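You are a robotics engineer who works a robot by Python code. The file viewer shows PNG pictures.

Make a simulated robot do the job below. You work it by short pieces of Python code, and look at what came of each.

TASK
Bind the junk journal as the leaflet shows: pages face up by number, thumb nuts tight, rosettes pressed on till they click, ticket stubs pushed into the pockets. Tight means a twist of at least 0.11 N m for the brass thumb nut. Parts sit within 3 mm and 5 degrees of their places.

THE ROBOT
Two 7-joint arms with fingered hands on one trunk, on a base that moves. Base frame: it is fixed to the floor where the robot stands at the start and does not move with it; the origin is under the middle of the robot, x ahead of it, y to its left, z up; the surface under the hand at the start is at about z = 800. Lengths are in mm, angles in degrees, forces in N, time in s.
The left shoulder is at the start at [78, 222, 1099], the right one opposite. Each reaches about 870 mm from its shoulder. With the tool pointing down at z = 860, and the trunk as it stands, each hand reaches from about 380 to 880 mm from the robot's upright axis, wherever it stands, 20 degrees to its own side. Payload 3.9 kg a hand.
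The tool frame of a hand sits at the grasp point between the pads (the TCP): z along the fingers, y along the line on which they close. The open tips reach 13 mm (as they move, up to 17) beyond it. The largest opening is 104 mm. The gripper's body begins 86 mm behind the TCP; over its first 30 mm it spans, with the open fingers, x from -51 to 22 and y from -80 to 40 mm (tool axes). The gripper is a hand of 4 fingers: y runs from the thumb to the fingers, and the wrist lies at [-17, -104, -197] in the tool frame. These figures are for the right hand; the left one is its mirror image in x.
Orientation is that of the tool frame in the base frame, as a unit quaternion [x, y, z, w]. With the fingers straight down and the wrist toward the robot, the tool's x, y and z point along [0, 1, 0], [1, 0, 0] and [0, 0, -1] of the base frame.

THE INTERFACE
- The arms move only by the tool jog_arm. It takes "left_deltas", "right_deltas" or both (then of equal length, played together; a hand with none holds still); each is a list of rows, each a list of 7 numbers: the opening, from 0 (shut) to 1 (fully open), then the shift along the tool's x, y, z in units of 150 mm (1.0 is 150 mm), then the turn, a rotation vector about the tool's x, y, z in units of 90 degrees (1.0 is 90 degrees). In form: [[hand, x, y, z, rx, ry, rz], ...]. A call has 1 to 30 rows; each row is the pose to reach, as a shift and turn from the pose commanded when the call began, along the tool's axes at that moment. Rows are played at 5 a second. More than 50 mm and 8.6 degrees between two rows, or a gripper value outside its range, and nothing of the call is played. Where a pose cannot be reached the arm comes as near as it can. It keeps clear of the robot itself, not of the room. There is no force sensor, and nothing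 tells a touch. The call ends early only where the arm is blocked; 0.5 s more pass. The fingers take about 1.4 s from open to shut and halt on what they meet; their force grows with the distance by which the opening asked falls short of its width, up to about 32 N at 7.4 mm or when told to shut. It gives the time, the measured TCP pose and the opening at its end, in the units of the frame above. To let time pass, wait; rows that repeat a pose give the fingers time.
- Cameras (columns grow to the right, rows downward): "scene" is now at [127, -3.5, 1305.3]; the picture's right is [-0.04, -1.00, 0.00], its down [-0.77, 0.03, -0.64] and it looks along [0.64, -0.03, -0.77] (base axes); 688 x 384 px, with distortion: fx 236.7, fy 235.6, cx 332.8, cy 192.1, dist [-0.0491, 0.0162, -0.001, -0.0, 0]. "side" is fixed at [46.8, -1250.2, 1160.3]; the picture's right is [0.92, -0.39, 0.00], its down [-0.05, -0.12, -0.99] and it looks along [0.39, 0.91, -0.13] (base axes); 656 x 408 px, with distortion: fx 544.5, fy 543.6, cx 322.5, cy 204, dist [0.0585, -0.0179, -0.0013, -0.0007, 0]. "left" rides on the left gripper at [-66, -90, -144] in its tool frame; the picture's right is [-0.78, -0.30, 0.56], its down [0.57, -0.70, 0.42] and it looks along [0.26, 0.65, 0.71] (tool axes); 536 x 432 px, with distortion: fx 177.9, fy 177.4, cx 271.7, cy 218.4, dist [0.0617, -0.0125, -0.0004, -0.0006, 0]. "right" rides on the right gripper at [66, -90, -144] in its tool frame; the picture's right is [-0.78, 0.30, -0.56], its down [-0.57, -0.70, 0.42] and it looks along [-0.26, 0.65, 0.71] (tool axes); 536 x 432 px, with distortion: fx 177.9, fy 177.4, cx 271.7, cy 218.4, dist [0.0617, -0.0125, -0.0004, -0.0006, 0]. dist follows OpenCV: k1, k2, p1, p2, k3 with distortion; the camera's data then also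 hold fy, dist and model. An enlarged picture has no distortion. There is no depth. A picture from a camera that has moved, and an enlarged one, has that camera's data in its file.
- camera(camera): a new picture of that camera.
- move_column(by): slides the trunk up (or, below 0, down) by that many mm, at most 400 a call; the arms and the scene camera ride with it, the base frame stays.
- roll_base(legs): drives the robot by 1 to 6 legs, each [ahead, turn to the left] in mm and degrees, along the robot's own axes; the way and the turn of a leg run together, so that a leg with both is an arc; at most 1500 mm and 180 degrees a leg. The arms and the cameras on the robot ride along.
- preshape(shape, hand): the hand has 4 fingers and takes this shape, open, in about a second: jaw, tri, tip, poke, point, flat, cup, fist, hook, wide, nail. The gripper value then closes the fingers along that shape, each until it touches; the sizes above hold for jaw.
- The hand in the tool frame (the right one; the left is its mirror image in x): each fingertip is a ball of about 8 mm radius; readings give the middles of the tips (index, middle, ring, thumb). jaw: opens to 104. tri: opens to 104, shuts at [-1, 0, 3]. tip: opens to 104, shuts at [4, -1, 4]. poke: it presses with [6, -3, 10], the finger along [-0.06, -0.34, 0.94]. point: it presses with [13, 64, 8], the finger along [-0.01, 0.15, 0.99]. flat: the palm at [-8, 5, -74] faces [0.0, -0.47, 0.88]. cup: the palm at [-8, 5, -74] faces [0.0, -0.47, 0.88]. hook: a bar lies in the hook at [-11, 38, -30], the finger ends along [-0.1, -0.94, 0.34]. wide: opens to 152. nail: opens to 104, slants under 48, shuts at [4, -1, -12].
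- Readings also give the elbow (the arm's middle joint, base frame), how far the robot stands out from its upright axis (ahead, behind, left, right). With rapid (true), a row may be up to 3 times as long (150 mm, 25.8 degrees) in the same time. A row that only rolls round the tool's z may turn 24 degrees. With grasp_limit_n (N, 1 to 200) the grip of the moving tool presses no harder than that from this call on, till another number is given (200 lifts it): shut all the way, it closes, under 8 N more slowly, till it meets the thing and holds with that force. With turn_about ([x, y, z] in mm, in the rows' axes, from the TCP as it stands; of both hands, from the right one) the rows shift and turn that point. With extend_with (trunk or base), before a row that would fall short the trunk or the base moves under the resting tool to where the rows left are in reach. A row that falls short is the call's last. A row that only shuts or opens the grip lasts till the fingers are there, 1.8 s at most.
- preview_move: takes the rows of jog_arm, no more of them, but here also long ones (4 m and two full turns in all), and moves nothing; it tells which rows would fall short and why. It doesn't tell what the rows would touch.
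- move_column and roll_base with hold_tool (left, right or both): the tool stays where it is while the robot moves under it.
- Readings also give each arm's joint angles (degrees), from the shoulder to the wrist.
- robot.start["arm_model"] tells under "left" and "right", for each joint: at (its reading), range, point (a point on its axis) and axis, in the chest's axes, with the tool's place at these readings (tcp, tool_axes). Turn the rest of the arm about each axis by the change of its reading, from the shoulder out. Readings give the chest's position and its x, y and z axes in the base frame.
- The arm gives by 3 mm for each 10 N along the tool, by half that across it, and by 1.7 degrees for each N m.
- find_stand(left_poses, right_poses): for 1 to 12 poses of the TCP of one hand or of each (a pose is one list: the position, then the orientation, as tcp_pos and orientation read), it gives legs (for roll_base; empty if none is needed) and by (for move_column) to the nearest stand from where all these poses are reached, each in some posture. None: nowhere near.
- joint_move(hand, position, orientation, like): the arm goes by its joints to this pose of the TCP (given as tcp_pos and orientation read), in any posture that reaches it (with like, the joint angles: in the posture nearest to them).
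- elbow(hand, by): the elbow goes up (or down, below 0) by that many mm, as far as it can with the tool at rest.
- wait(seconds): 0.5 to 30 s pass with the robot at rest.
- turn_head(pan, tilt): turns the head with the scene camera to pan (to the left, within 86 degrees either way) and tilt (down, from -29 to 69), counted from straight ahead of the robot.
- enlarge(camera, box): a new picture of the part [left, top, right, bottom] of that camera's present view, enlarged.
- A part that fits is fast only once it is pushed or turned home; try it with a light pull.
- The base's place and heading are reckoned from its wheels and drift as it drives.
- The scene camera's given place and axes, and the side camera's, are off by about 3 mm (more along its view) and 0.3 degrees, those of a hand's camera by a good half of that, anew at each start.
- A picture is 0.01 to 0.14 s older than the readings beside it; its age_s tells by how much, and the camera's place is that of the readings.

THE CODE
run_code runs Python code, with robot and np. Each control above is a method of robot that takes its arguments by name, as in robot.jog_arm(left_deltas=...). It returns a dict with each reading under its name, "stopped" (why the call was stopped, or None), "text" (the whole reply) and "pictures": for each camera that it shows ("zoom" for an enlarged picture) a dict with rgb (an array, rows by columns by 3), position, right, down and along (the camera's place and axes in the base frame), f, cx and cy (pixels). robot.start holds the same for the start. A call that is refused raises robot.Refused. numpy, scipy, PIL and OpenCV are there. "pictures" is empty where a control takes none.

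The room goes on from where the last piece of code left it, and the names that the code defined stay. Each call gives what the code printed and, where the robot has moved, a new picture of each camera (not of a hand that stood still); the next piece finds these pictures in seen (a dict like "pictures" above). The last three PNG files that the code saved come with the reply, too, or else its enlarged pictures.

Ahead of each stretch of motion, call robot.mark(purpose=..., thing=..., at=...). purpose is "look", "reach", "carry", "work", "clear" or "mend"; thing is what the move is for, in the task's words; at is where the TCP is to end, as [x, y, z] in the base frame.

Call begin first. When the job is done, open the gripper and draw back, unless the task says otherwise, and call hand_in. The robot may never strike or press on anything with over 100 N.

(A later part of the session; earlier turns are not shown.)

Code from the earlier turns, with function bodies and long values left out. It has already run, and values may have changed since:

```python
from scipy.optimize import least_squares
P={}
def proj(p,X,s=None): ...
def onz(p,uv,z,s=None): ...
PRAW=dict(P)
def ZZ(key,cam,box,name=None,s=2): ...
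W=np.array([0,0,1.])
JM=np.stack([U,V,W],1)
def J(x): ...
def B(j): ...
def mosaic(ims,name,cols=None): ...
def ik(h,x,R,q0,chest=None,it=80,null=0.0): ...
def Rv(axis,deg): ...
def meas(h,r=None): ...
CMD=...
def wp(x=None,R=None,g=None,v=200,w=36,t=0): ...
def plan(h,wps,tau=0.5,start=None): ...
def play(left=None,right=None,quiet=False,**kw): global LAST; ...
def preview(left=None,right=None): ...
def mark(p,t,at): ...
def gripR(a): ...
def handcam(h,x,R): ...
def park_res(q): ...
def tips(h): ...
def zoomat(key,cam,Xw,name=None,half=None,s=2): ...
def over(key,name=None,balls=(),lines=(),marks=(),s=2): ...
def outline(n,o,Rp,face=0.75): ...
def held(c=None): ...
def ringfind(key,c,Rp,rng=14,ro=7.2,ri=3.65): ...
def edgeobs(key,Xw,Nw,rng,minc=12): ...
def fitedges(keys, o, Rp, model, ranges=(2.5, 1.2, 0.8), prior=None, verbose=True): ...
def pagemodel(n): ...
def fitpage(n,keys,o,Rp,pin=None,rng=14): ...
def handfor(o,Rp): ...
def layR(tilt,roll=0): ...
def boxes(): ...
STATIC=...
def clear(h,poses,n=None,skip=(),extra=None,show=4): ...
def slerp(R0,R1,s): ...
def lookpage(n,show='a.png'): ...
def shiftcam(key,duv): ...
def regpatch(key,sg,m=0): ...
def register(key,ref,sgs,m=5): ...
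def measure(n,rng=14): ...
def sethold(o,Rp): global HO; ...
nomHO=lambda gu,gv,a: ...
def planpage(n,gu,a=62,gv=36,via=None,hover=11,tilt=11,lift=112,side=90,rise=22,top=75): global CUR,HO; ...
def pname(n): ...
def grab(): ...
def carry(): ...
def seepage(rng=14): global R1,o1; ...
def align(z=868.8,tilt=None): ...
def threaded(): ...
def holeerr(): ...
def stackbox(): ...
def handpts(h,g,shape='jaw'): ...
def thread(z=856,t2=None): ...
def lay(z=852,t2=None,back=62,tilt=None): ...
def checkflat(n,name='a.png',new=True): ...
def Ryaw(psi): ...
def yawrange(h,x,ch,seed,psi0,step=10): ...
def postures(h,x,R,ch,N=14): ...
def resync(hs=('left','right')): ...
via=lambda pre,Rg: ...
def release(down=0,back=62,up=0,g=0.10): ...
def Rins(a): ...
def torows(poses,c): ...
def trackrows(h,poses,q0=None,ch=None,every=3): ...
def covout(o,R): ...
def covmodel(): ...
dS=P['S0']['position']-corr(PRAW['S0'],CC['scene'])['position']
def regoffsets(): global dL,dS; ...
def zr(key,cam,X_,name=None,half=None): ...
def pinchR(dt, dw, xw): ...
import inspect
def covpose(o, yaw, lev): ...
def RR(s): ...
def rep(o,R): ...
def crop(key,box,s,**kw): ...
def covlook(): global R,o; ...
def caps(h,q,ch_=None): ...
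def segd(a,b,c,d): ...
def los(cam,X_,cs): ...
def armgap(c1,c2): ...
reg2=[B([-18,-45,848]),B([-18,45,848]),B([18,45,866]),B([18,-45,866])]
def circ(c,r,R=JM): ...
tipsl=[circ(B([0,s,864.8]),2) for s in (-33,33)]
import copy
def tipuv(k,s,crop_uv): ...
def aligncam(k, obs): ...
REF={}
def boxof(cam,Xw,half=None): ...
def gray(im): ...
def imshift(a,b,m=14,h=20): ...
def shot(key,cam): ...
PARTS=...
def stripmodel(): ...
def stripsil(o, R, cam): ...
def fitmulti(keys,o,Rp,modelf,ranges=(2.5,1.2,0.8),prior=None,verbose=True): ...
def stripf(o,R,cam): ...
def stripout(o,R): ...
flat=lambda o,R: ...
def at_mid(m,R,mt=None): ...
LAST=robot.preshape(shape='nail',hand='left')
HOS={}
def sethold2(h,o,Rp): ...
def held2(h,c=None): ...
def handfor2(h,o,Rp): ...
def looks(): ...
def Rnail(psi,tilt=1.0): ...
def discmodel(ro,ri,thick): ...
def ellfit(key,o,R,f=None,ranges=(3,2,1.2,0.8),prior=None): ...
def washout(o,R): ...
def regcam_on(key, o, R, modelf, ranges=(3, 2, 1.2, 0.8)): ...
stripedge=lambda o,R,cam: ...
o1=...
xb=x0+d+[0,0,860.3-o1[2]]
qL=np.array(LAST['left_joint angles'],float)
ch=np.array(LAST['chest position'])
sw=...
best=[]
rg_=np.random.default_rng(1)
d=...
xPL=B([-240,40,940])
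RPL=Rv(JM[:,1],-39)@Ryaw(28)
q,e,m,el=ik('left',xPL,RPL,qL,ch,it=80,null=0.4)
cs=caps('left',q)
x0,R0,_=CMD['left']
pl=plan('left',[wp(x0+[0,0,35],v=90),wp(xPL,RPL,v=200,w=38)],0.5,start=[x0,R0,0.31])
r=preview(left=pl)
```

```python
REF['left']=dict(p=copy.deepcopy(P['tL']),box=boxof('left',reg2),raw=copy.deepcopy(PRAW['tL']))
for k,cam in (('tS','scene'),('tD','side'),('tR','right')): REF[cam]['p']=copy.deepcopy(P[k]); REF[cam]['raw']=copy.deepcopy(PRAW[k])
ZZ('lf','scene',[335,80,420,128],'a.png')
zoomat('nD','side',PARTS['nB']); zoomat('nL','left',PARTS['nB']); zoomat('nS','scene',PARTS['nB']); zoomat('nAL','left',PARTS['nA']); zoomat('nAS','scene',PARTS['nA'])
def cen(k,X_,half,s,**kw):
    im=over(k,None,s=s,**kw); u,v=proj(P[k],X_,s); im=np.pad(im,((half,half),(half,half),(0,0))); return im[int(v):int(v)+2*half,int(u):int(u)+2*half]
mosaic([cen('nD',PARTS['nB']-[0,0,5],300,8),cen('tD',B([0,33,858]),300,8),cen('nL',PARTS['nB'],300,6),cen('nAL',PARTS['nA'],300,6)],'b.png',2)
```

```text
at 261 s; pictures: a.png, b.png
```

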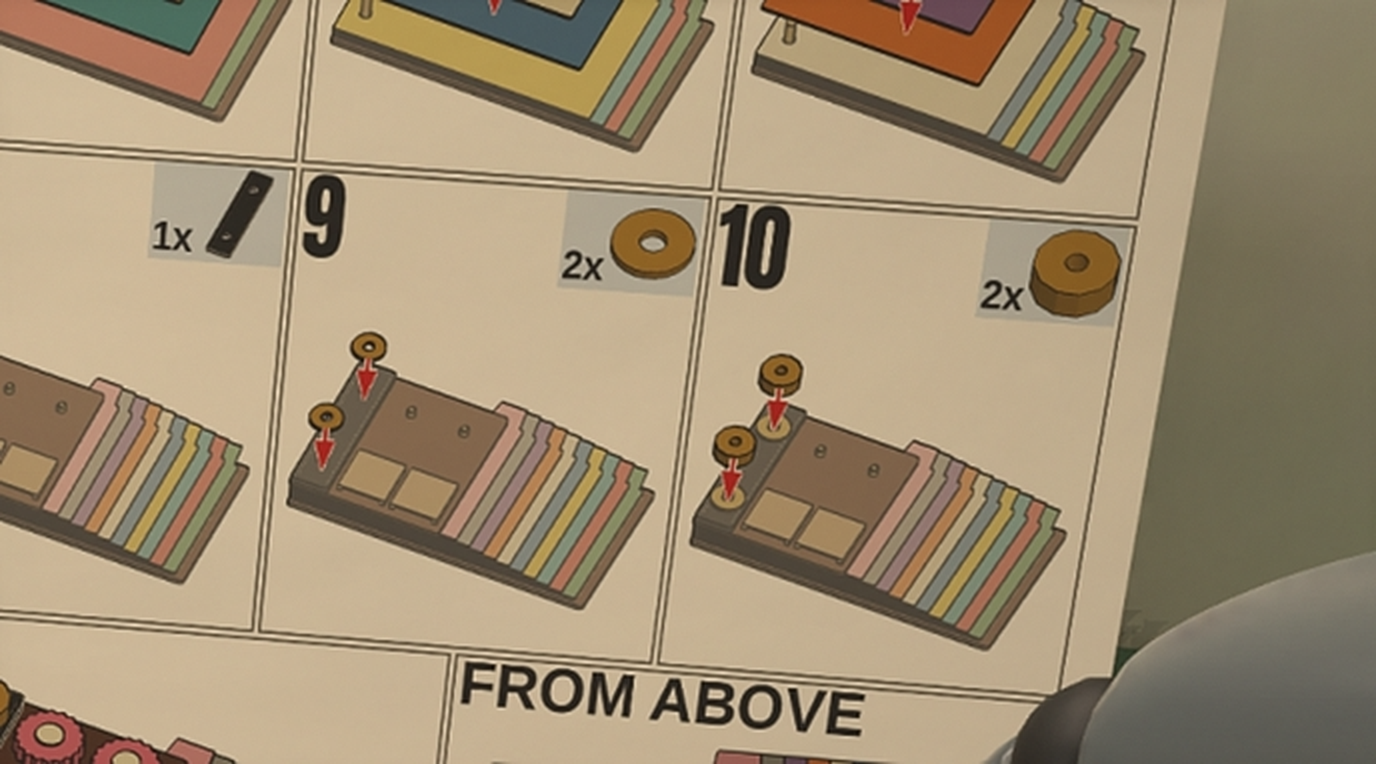

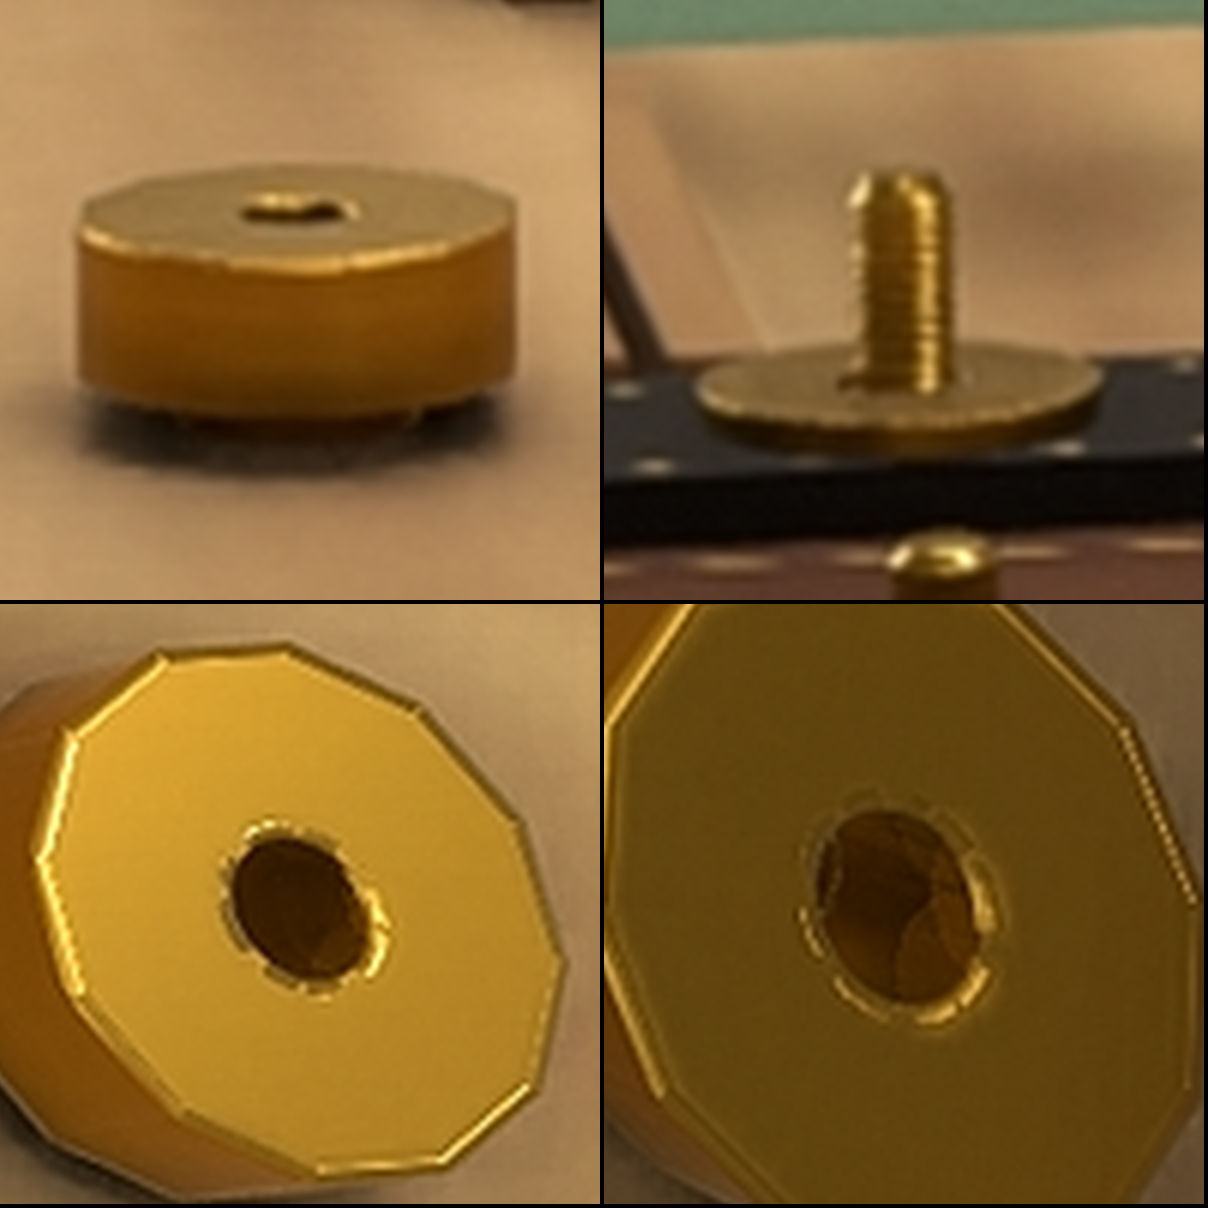

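```python
AF=24.2
def nutf(o,R,cam):
    d=R.T@(cam-o); ps=[];ns=[]
    for k in range(12):
        t=np.radians(30*k); n=np.array([np.cos(t),np.sin(t),0]); tg=np.array([-n[1],n[0],0]); near=(d-AF/2*n)@n>0
        for s in (-2,-0.7,0.7,2): ps.append(AF/2*n+tg*s+[0,0,-8.7 if near else -0.2]); ns.append(n)
    for t in np.linspace(0,2*np.pi,16,endpoint=False):
        n=np.array([np.cos(t),np.sin(t),0]); ps.append(3.2*n+[0,0,-0.4]); ns.append(n)
    return np.array(ps),np.array(ns),np.ones(len(ps))
def nutout(o,R):
    t=np.radians(15+30*np.arange(13)); r=AF/2/np.cos(np.radians(15)); c=np.c_[r*np.cos(t),r*np.sin(t),0*t]
    return [o+c@R.T,o+(c+[0,0,-8.7])@R.T,circ(o,3.2,R)]
def facet(key,o,R=JM,zoff=0):
    # angle of a flat's normal (mod 30) in the frame R, from the 12th harmonic of the top outline
    t=np.radians(np.arange(0,360,1.5)); n=np.c_[np.cos(t),np.sin(t),0*t]@R.T
    far=((P[key]['position']-o)@n.T)<0
    E,ok=edgeobs(key,o+n*12.3,n,1.2,minc=6); r=np.linalg.norm(E-o,axis=1); ok&=far
    A=np.c_[np.ones_like(t),np.cos(t),np.sin(t),np.cos(2*t),np.sin(2*t),np.cos(12*t),np.sin(12*t)][ok]
    s=least_squares(lambda x:A@x-r[ok],np.r_[12.3,np.zeros(6)],loss='cauchy',f_scale=0.15).x
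    return (np.degrees(np.arctan2(s[6],s[5]))/12+15)%30,np.hypot(s[5],s[6]),ok.sum()
P['nS']['position']=P['nS']['position']+dS; P['nAS']['position']=P['nAS']['position']+dS
NUT={}
for nm,keys in (('nB',['nL','nS','nD']),('nA',['nAL','nAS'])):
    o=PARTS[nm].copy(); o[2]=824
    print(nm,[facet(k,o) for k in keys[:2]])
    a=facet(keys[0],o)[0]
    o1,R1=fitmulti(keys,o,Rv(W,a)@JM,nutf,ranges=(1.5,1,0.6),prior=flat); rep(o1,R1); NUT[nm]=(o1,R1)
mosaic([cen(k,NUT[nm][0],280,4,lines=nutout(*NUT[nm])) for nm,k in (('nB','nL'),('nB','nS'),('nB','nD'),('nA','nAL'),('nA','nAS'))],'a.png',3)
c=CMD['right']
pl=plan('right',[wp(B([-33,115,880]),Ryaw(40)),wp(B([0,33,880]),Ryaw(40))],0.3)
seq=[pl[len(pl)//2],pl[-1]]+[(B([0,33,872]),Ryaw(ps),0.4) for ps in range(40,-411,-30)]
r=preview(right=seq)
```

```text
nB [(np.float64(18.383376001533335), np.float64(0.17609717404560768), np.int64(120)), (np.float64(17.802381676654285), np.float64(0.154493690706351), np.int64(120))]
 fit [('nL', 37, 0.07), ('nS', 39, 0.24), ('nD', 23, 0.19)]
o [-32.88 115.42 824.11] rot [ 0.    0.01 19.33] holeN [-21.96  84.28 824.11] holeF [-43.81 146.55 824.11]
nA [(np.float64(28.228211491800224), np.float64(0.17070828264507132), np.int64(120)), (np.float64(29.087969108095997), np.float64(0.1722846855276215), np.int64(120))]
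 fit [('nAL', 47, 0.28), ('nAS', 53, 0.1)]
o [-44.26 -14.66 823.96] rot [-0.   -0.   28.18] holeN [-28.68 -43.74 823.96] holeF [-59.84  14.43 823.96]
18 rows: every row is in reach
right fingertips at the last pose, as now bent (base frame): [[474.0, 96.0, 884.0], [440.0, 105.0, 919.0], [423.0, 96.0, 927.0], [433.0, 130.0, 886.0]]
at 261 s; pictures: scene, side, a.png
```

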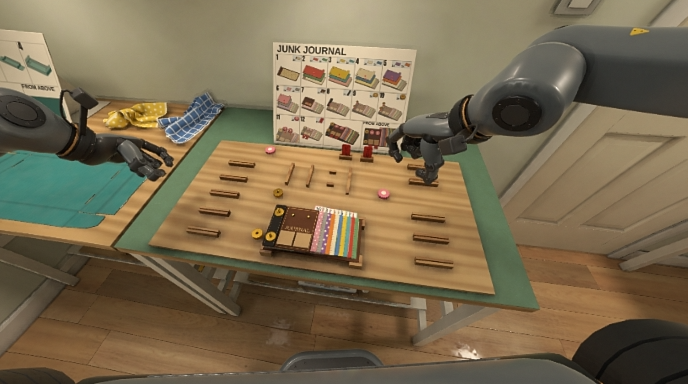

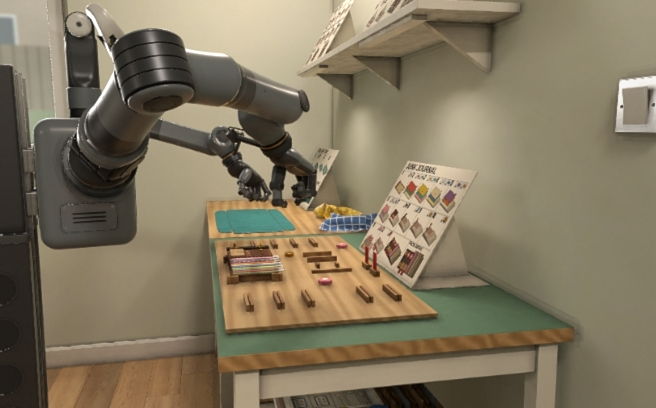

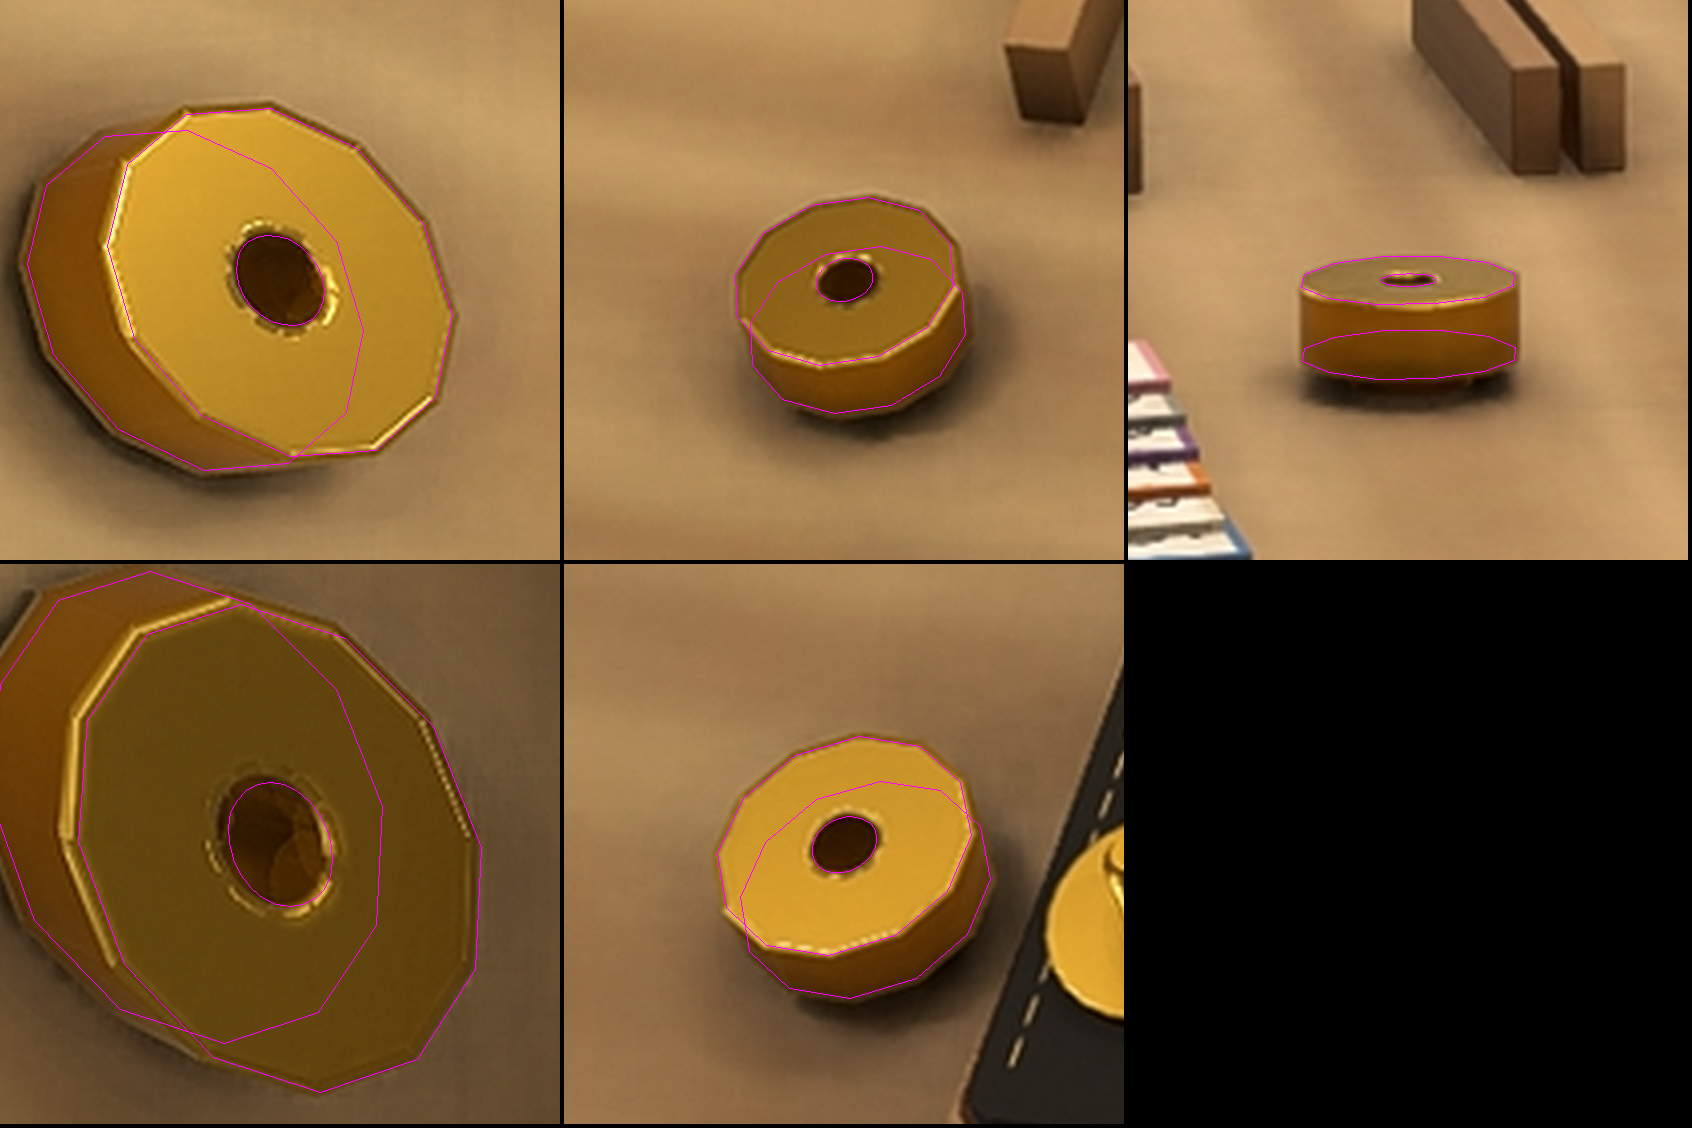

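```python
AF=24.8
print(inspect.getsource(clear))
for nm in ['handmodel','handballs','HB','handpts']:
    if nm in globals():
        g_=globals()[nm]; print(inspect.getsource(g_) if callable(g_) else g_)
print(STATIC)
for ps in (37.7,67.7):
    r=preview(right=[(B([100,100,940]),Ryaw((25+ps)/2),0.4),(B([-33,115,880]),Ryaw(ps),0.4),(B([-33,115,824]),Ryaw(ps),0.4),(B([-33,115,890]),Ryaw(ps),0.4),(B([0,33,880]),Ryaw(ps),0.4),(B([0,33,865]),Ryaw(ps),0.4)])
```

```text
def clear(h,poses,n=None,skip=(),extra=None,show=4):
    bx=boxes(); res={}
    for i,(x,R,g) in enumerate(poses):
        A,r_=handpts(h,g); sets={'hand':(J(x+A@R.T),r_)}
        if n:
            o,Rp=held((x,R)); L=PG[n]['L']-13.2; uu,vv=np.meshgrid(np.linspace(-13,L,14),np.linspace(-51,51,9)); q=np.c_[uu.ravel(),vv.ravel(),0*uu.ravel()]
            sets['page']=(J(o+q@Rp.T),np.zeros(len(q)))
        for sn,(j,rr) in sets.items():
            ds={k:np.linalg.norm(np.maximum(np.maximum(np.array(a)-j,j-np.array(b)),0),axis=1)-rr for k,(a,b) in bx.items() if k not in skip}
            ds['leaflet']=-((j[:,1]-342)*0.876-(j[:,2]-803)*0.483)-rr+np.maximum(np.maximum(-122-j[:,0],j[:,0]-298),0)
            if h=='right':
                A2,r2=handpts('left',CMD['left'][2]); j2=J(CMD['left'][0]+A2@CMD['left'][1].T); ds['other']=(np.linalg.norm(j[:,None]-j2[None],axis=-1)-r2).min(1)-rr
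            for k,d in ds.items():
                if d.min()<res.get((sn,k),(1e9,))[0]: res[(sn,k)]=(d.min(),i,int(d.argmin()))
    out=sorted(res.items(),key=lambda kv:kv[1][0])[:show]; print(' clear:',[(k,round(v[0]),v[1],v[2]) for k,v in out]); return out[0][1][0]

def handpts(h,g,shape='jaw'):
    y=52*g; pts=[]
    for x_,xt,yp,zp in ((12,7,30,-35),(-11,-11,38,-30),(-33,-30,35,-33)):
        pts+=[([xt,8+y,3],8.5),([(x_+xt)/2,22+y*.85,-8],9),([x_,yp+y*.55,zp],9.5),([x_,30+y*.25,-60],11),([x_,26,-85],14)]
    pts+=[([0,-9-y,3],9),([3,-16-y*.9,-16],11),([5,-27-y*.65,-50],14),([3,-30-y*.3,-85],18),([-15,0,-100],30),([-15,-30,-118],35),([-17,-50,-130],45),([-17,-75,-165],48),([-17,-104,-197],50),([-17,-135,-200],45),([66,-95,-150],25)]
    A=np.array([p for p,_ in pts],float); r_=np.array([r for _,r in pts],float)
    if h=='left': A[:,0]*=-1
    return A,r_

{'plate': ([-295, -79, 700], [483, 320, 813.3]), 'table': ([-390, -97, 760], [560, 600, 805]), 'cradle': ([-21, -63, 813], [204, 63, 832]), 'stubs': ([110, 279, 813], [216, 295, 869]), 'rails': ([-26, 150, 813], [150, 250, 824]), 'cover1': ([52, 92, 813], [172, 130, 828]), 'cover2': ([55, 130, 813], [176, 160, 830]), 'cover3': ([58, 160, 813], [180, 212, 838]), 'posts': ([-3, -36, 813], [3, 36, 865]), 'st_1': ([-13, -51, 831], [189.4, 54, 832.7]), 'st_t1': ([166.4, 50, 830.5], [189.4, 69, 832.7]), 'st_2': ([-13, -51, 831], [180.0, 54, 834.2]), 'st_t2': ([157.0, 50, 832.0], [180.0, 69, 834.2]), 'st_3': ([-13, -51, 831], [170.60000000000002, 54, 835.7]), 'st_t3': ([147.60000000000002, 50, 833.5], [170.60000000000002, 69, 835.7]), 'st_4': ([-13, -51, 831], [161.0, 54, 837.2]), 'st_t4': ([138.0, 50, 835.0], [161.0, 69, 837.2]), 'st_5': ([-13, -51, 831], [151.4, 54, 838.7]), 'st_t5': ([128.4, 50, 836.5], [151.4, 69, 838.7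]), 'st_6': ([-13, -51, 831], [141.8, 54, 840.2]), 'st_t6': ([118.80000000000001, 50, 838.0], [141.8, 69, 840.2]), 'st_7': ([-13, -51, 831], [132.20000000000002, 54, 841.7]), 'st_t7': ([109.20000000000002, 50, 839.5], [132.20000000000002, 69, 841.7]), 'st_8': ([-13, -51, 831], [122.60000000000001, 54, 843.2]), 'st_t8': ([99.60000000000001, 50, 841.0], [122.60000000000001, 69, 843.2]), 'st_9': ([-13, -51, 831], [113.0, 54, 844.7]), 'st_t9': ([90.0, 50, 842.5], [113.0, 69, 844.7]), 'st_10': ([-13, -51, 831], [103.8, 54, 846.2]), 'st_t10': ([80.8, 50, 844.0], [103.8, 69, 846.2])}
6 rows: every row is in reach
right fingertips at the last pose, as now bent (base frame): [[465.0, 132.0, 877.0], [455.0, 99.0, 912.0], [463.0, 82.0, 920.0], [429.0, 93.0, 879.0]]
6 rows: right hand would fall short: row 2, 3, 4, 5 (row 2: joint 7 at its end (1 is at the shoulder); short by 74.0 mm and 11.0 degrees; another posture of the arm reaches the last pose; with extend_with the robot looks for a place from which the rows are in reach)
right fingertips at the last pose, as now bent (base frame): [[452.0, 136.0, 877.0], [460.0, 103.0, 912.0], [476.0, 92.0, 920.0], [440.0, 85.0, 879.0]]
at 261 s; pictures: scene, side
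```

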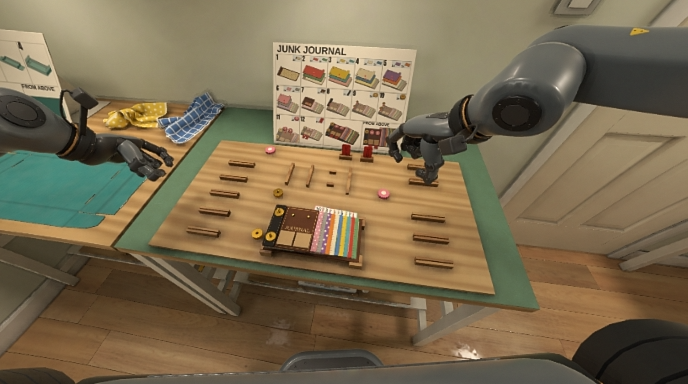

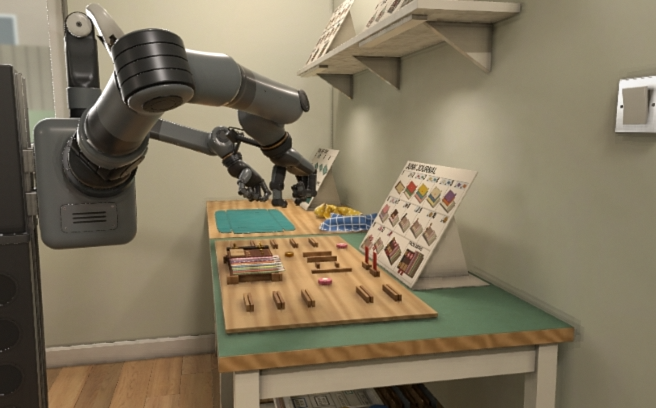

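```python
oB=NUT['nB'][0]; Rg=Ryaw(37.7); xg=np.r_[oB[:2],824.2]+Rg@np.array([1,0,0]); xh=xg+[0,0,22]
mark('reach','thumb nut',xg)
LAST=robot.preshape(shape='tri',hand='right'); resync(['right']); CMD['right'][2]=1.0; print(LAST['right_fingertips'])
pl=plan('right',[wp(xh+JM@np.array([25,0,50]),Rg,0.42,v=200),wp(xh,v=90)],0.6)
r=preview(right=pl)
if 'every row is in reach' in r['text']:
    play(right=pl,grasp_limit_n=15); print(LAST['right_fingertips'])
    tp=tips('right'); print(J(tp))
    Xw=[oB+JM@np.array(d) for d in ([-45,-45,-10],[45,45,50])]
    zr('sS','scene',Xw); zoomat('sR','right',oB); zoomat('sD','side',Xw); zoomat('sL','left',Xw)
    bl=[(tp[0],7),(tp[1],7),(tp[3],8)]; ls=nutout(*NUT['nB'])
    over('sL','a.png',lines=ls,balls=bl); over('sR','b.png',lines=ls,balls=bl); over('sD','c.png',lines=ls,balls=bl)
```

```text
[[11.5, 57.0, 2.4], [-11.2, 52.8, 3.9], [-29.6, -6.4, -54.4], [-0.1, -58.3, 1.1]]
14 rows: every row is in reach
right fingertips at the last pose, as now bent (base frame): [[574.0, 173.0, 842.0], [586.0, 153.0, 841.0], [549.0, 100.0, 900.0], [491.0, 92.0, 845.0]]
right J [-33.38 113.49 845.  ] err [ 0.16 -1.18 -1.2 ] rot [ 0.02 -0.36  0.2 ] gap 44.3 q [ 111.   30. -110.   86.  -92.   31. -131.]
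t 265.5 chest [-0.6, -0.4, 1096.9] stopped None
[[9.3, 30.5, 4.1], [-10.8, 29.4, 3.6], [-29.6, -6.4, -54.4], [0.2, -31.5, 2.7]]
[[-62.41 126.63 840.72]
 [-48.32 141.01 841.32]
 [ -9.38 131.48 899.56]
 [ -9.83  92.54 842.44]]
at 266 s; pictures: scene, right, side, a.png, b.png, c.png
```

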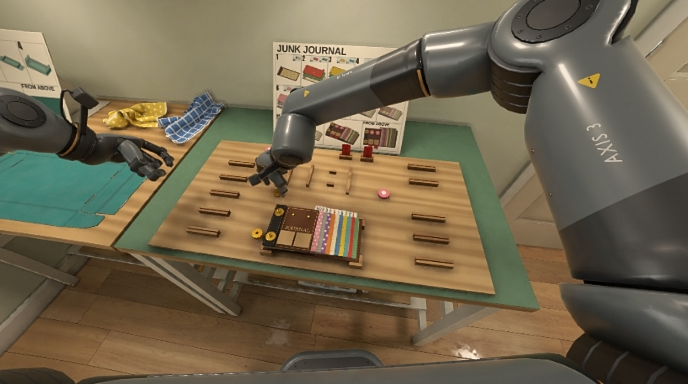

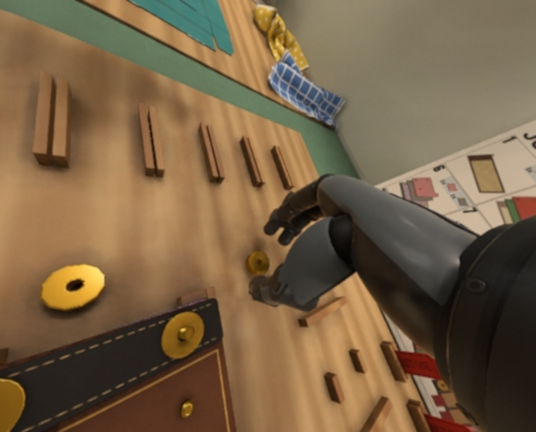

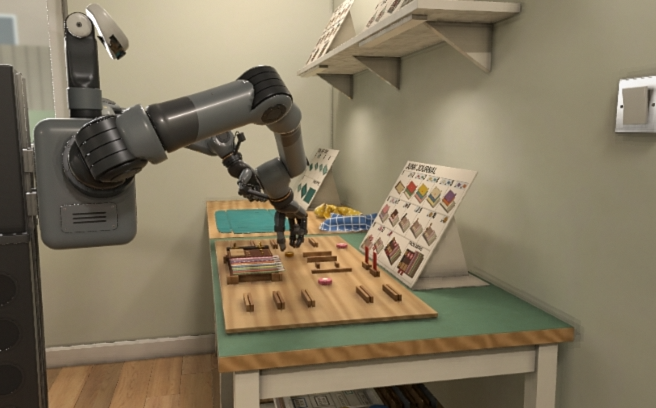

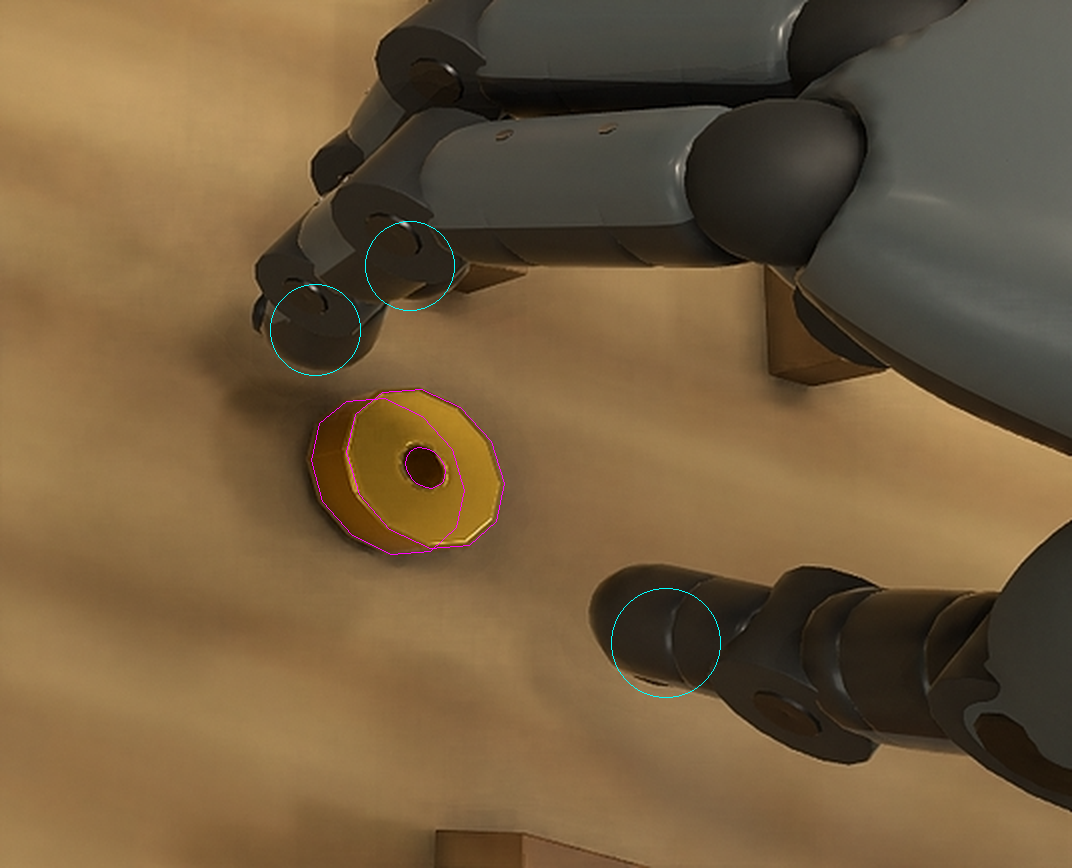

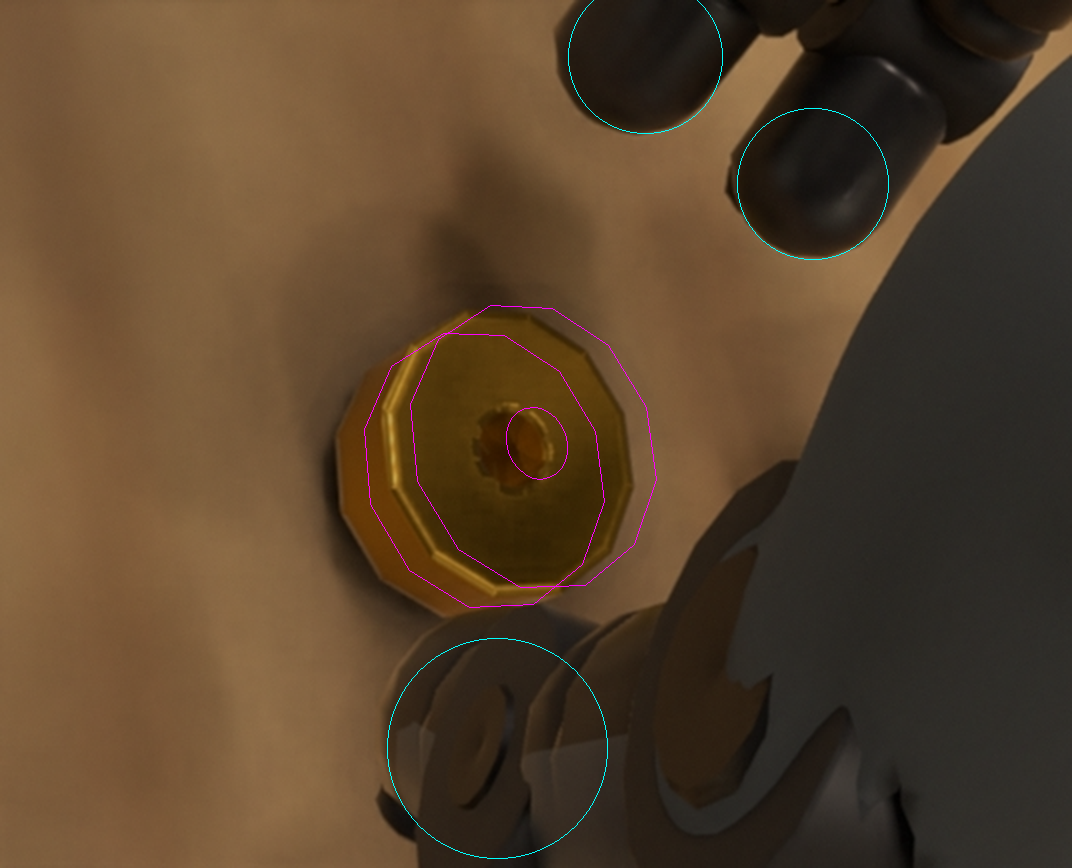

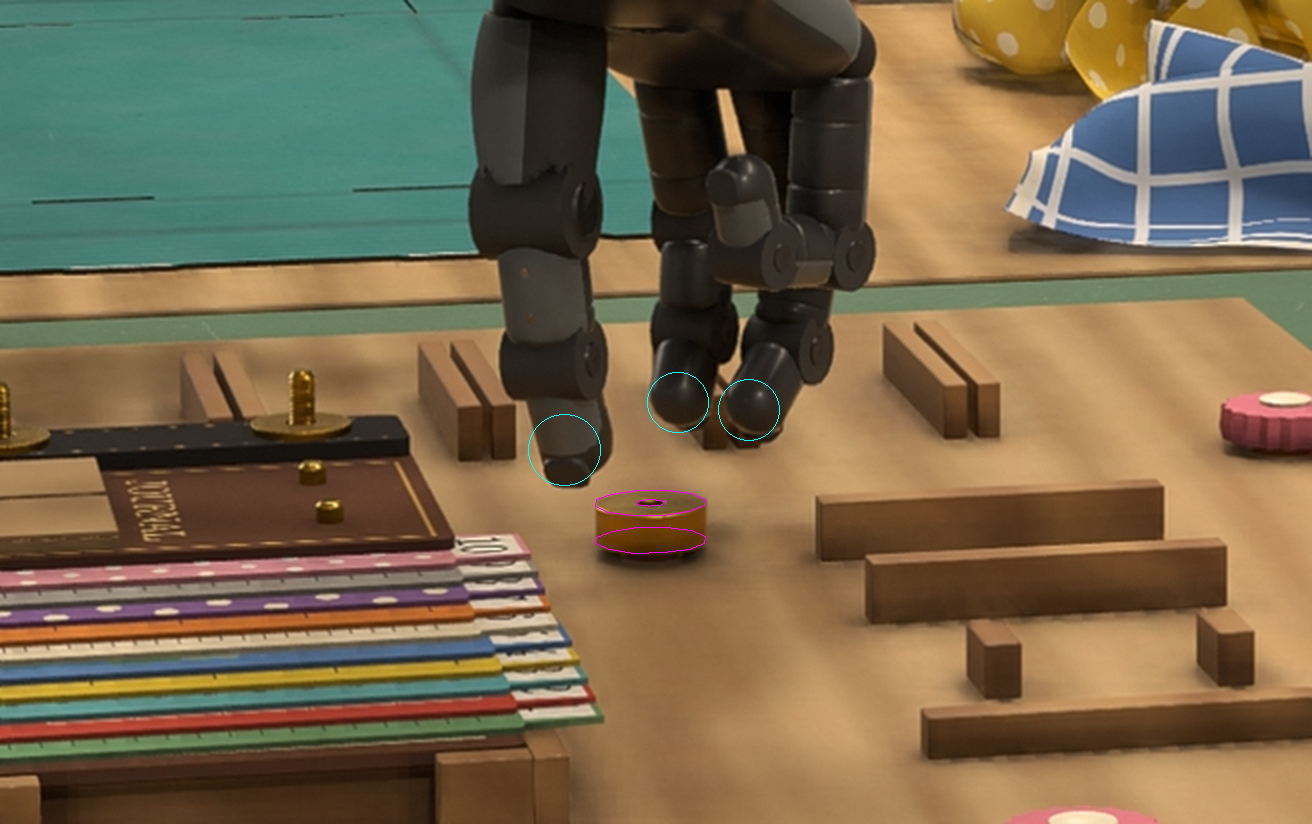

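```python
xm,Rm=meas('right'); nl=onz(P['sR'],(512,449),824.0); t=(nl-xm)@Rm; print('nut in tool',t)
d=Rm@np.array([t[0]+1,t[1],0]); d[2]=0; print(JM.T@d)
x0,R0,_=CMD['right']; xg=x0+d+[0,0,-20.7]
play(right=plan('right',[wp(x0+d+[0,0,-8],v=35),wp(xg,v=35)],0.3),quiet=True)
play(right=[(xg,R0,0.0)]*2,grasp_limit_n=15); print(LAST['right_fingertips'])
zoomat('sR0','right',oB); zoomat('sD0','side',Xw); zoomat('sL0','left',Xw)
over('sL0','a.png',lines=ls); over('sR0','b.png',lines=ls); over('sD0','c.png',lines=ls)
```

```text
nut in tool [ 0.3  -0.77 21.  ]
[-0.28 -1.49  0.  ]
right J [-33.9  112.47 825.  ] err [-0.08 -0.71 -0.5 ] rot [ 0.08 -0.14  0.2 ] gap 16.0 q [ 110.   28. -113.   85.  -94.   29. -128.]
t 269.1 chest [-0.7, -0.6, 1096.6] stopped None
[[8.0, 15.2, 3.7], [-11.4, 15.9, 3.7], [-30.1, -7.0, -61.5], [0.2, -18.2, 2.9]]
at 269 s; pictures: scene, right, side, a.png, b.png, c.png
```

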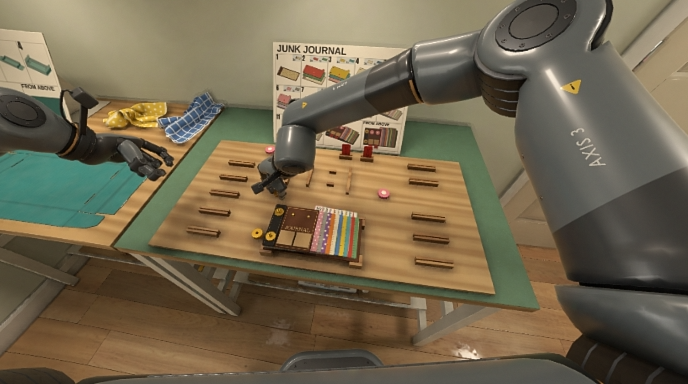

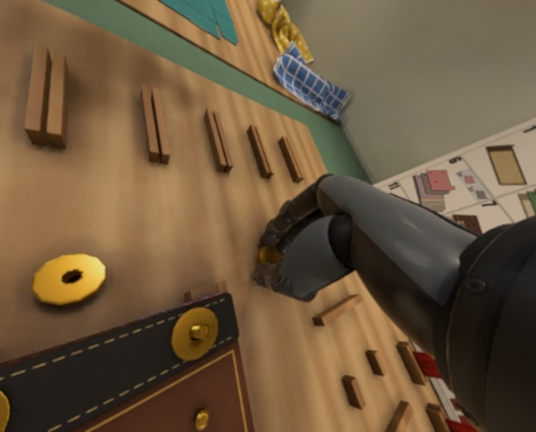

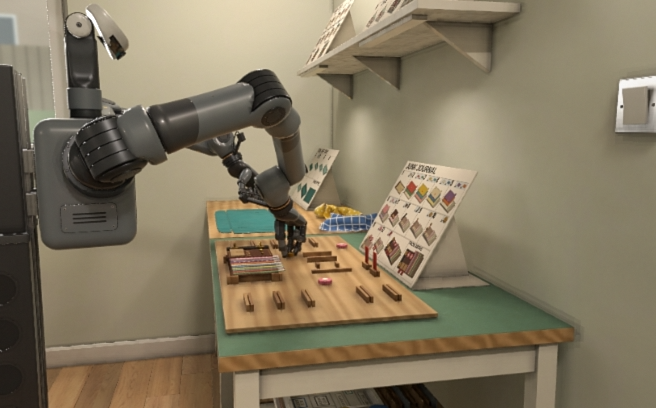

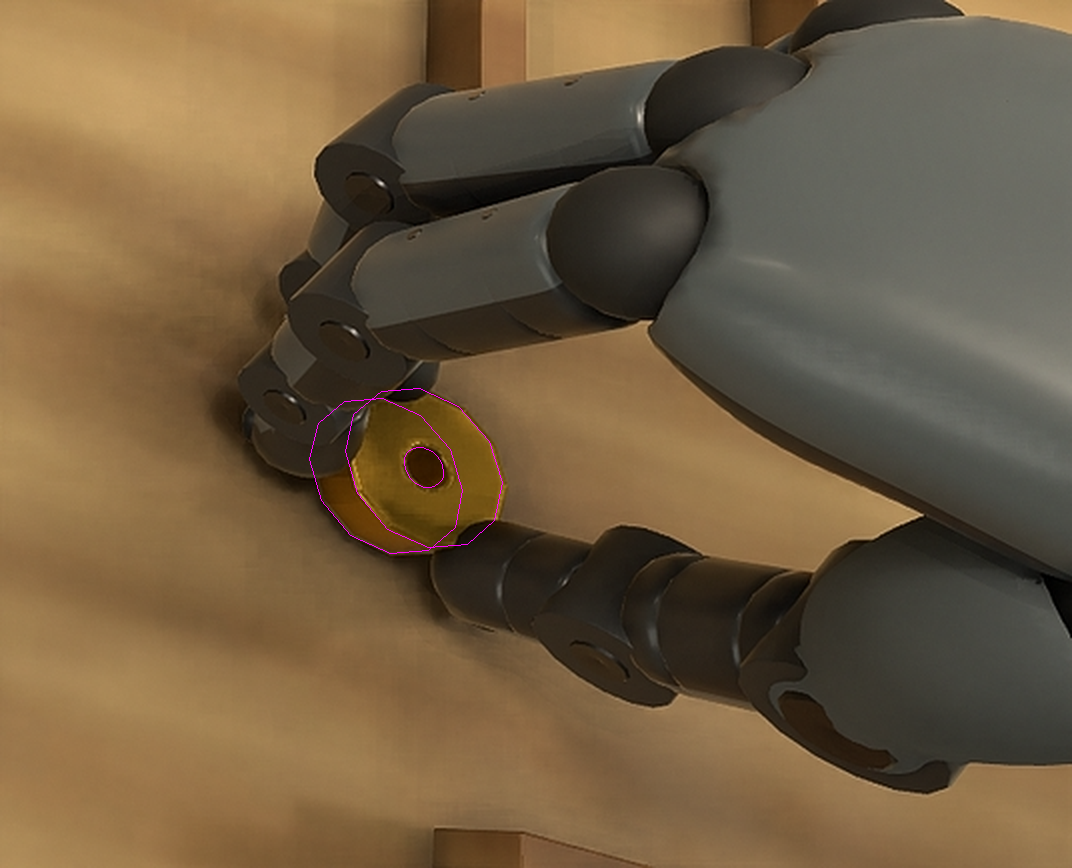

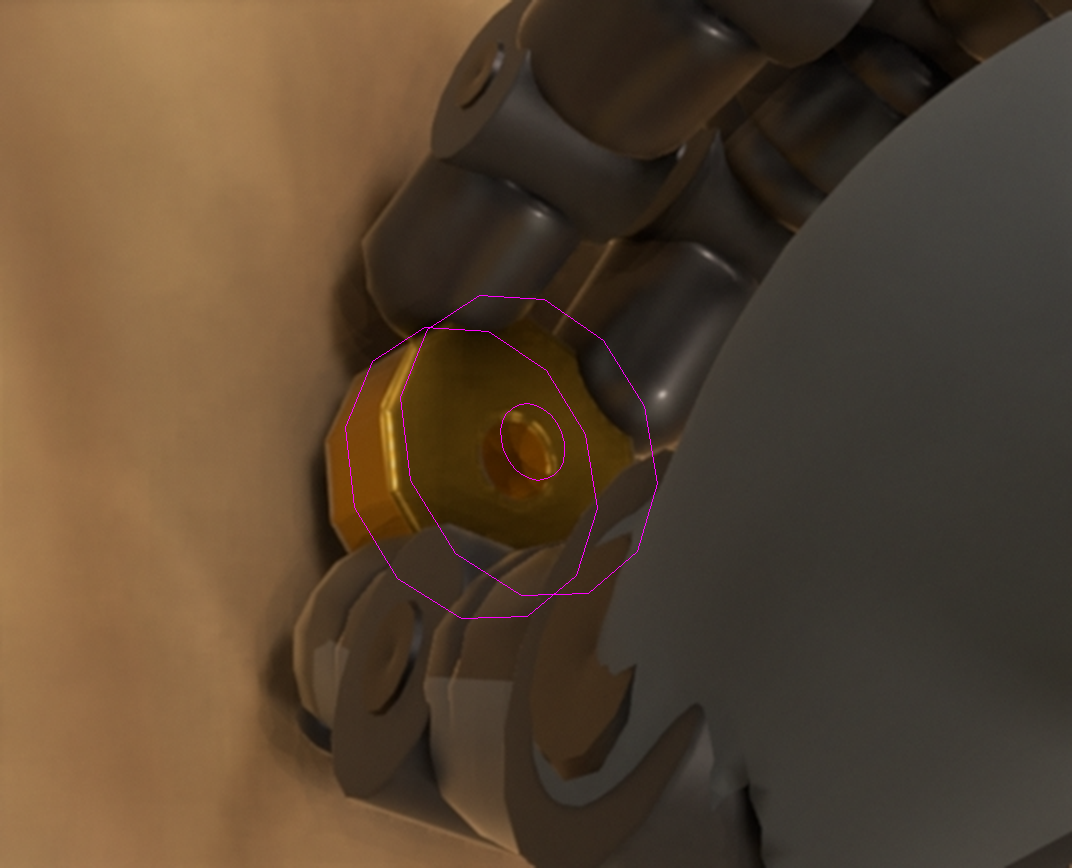

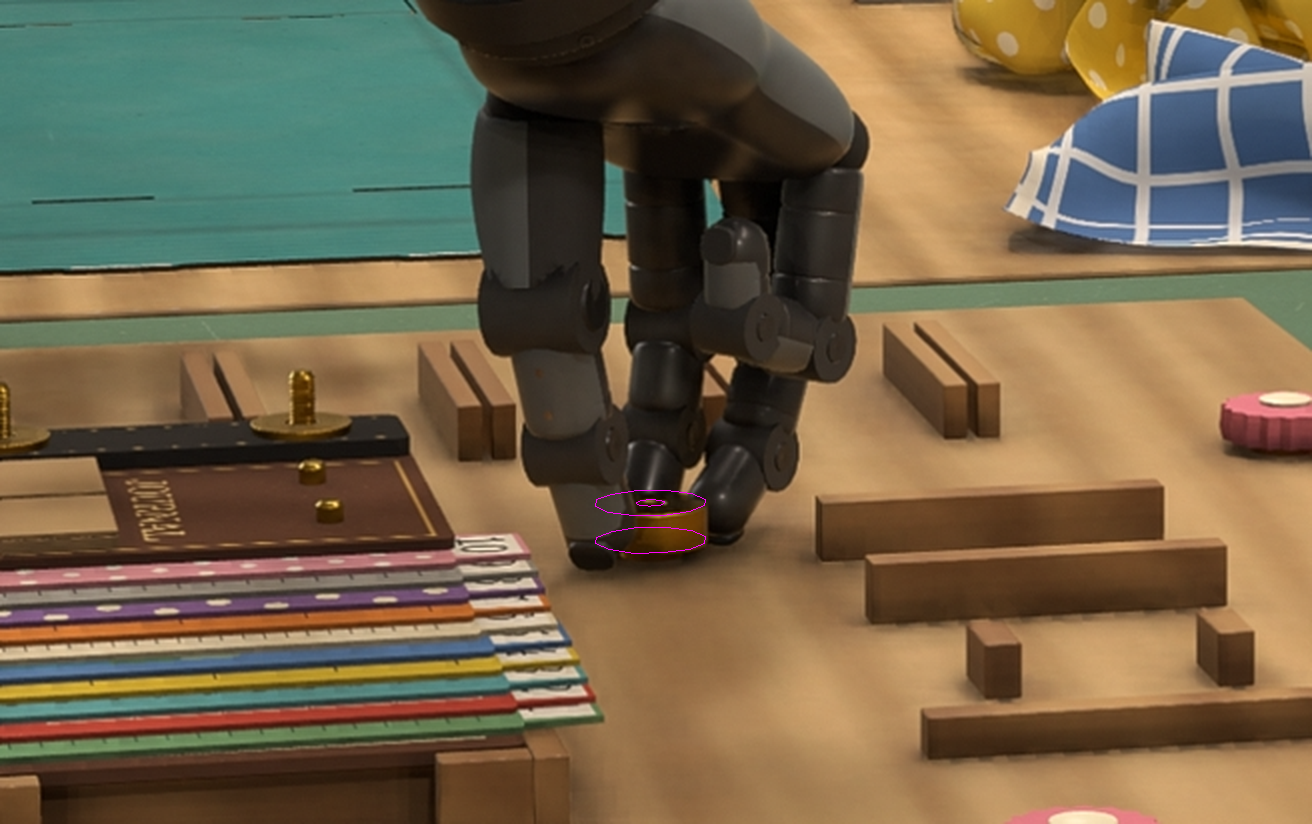

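```python
BOXR=boxof('right',oB); ZZ('ih0','right',BOXR)
sethold2('right',NUT['nB'][0]+JM@np.array([0.3,0,0]),NUT['nB'][1]); print(HOS['right'][0])
xH,RH=handfor2('right',B([0,33,882]),NUT['nB'][1]); x0,R0,_=CMD['right']
pl=plan('right',[wp(x0+JM@np.array([2,-6,58]),v=110),wp(xH+JM@np.array([-2,5,8]),RH,v=110),wp(xH,v=40)],0.5)
mark('carry','thumb nut',xH+[0,0,-6]); play(right=pl); print(LAST['right_fingertips'])
def looksR():
    for k,cam in (('tS','scene'),('tL','left'),('tD','side')): shot(k,cam)
    ZZ('ih','right',BOXR)
looksR(); o,R=held2('right')
over('tL','a.png',lines=nutout(o,R)+tipsl); over('tD','b.png',lines=nutout(o,R)+tipsl)
mosaic([over('ih0',s=1),over('ih',s=1),over('tS',s=1,lines=nutout(o,R))],'c.png',2)
```

```text
[-2.5   0.55  1.39]
right J [ -2.21  31.17 881.6 ] err [-0.96  0.41 -1.79] rot [-0.03 -0.11  0.09] gap 16.3 q [ 123.   36. -111.  106.  -99.   34. -111.]
t 271.6 chest [-0.6, -0.6, 1096.7] stopped None
[[8.0, 15.2, 3.7], [-11.4, 15.9, 3.7], [-29.0, -3.7, -64.7], [0.2, -18.2, 2.9]]
  scene shift [-0.12 -0.86] 331 [0.16 0.09] moved [ 0.3  0.2 -0.8]
  left shift [0.81 1.67] 152 [0.27 0.26] moved [ 0.3 -0.4 -0.4]
  side shift [-0.01  0.  ] 341 [0.04 0.02] moved [0. 0. 0.]
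at 272 s; pictures: scene, right, side, a.png, b.png, c.png
```

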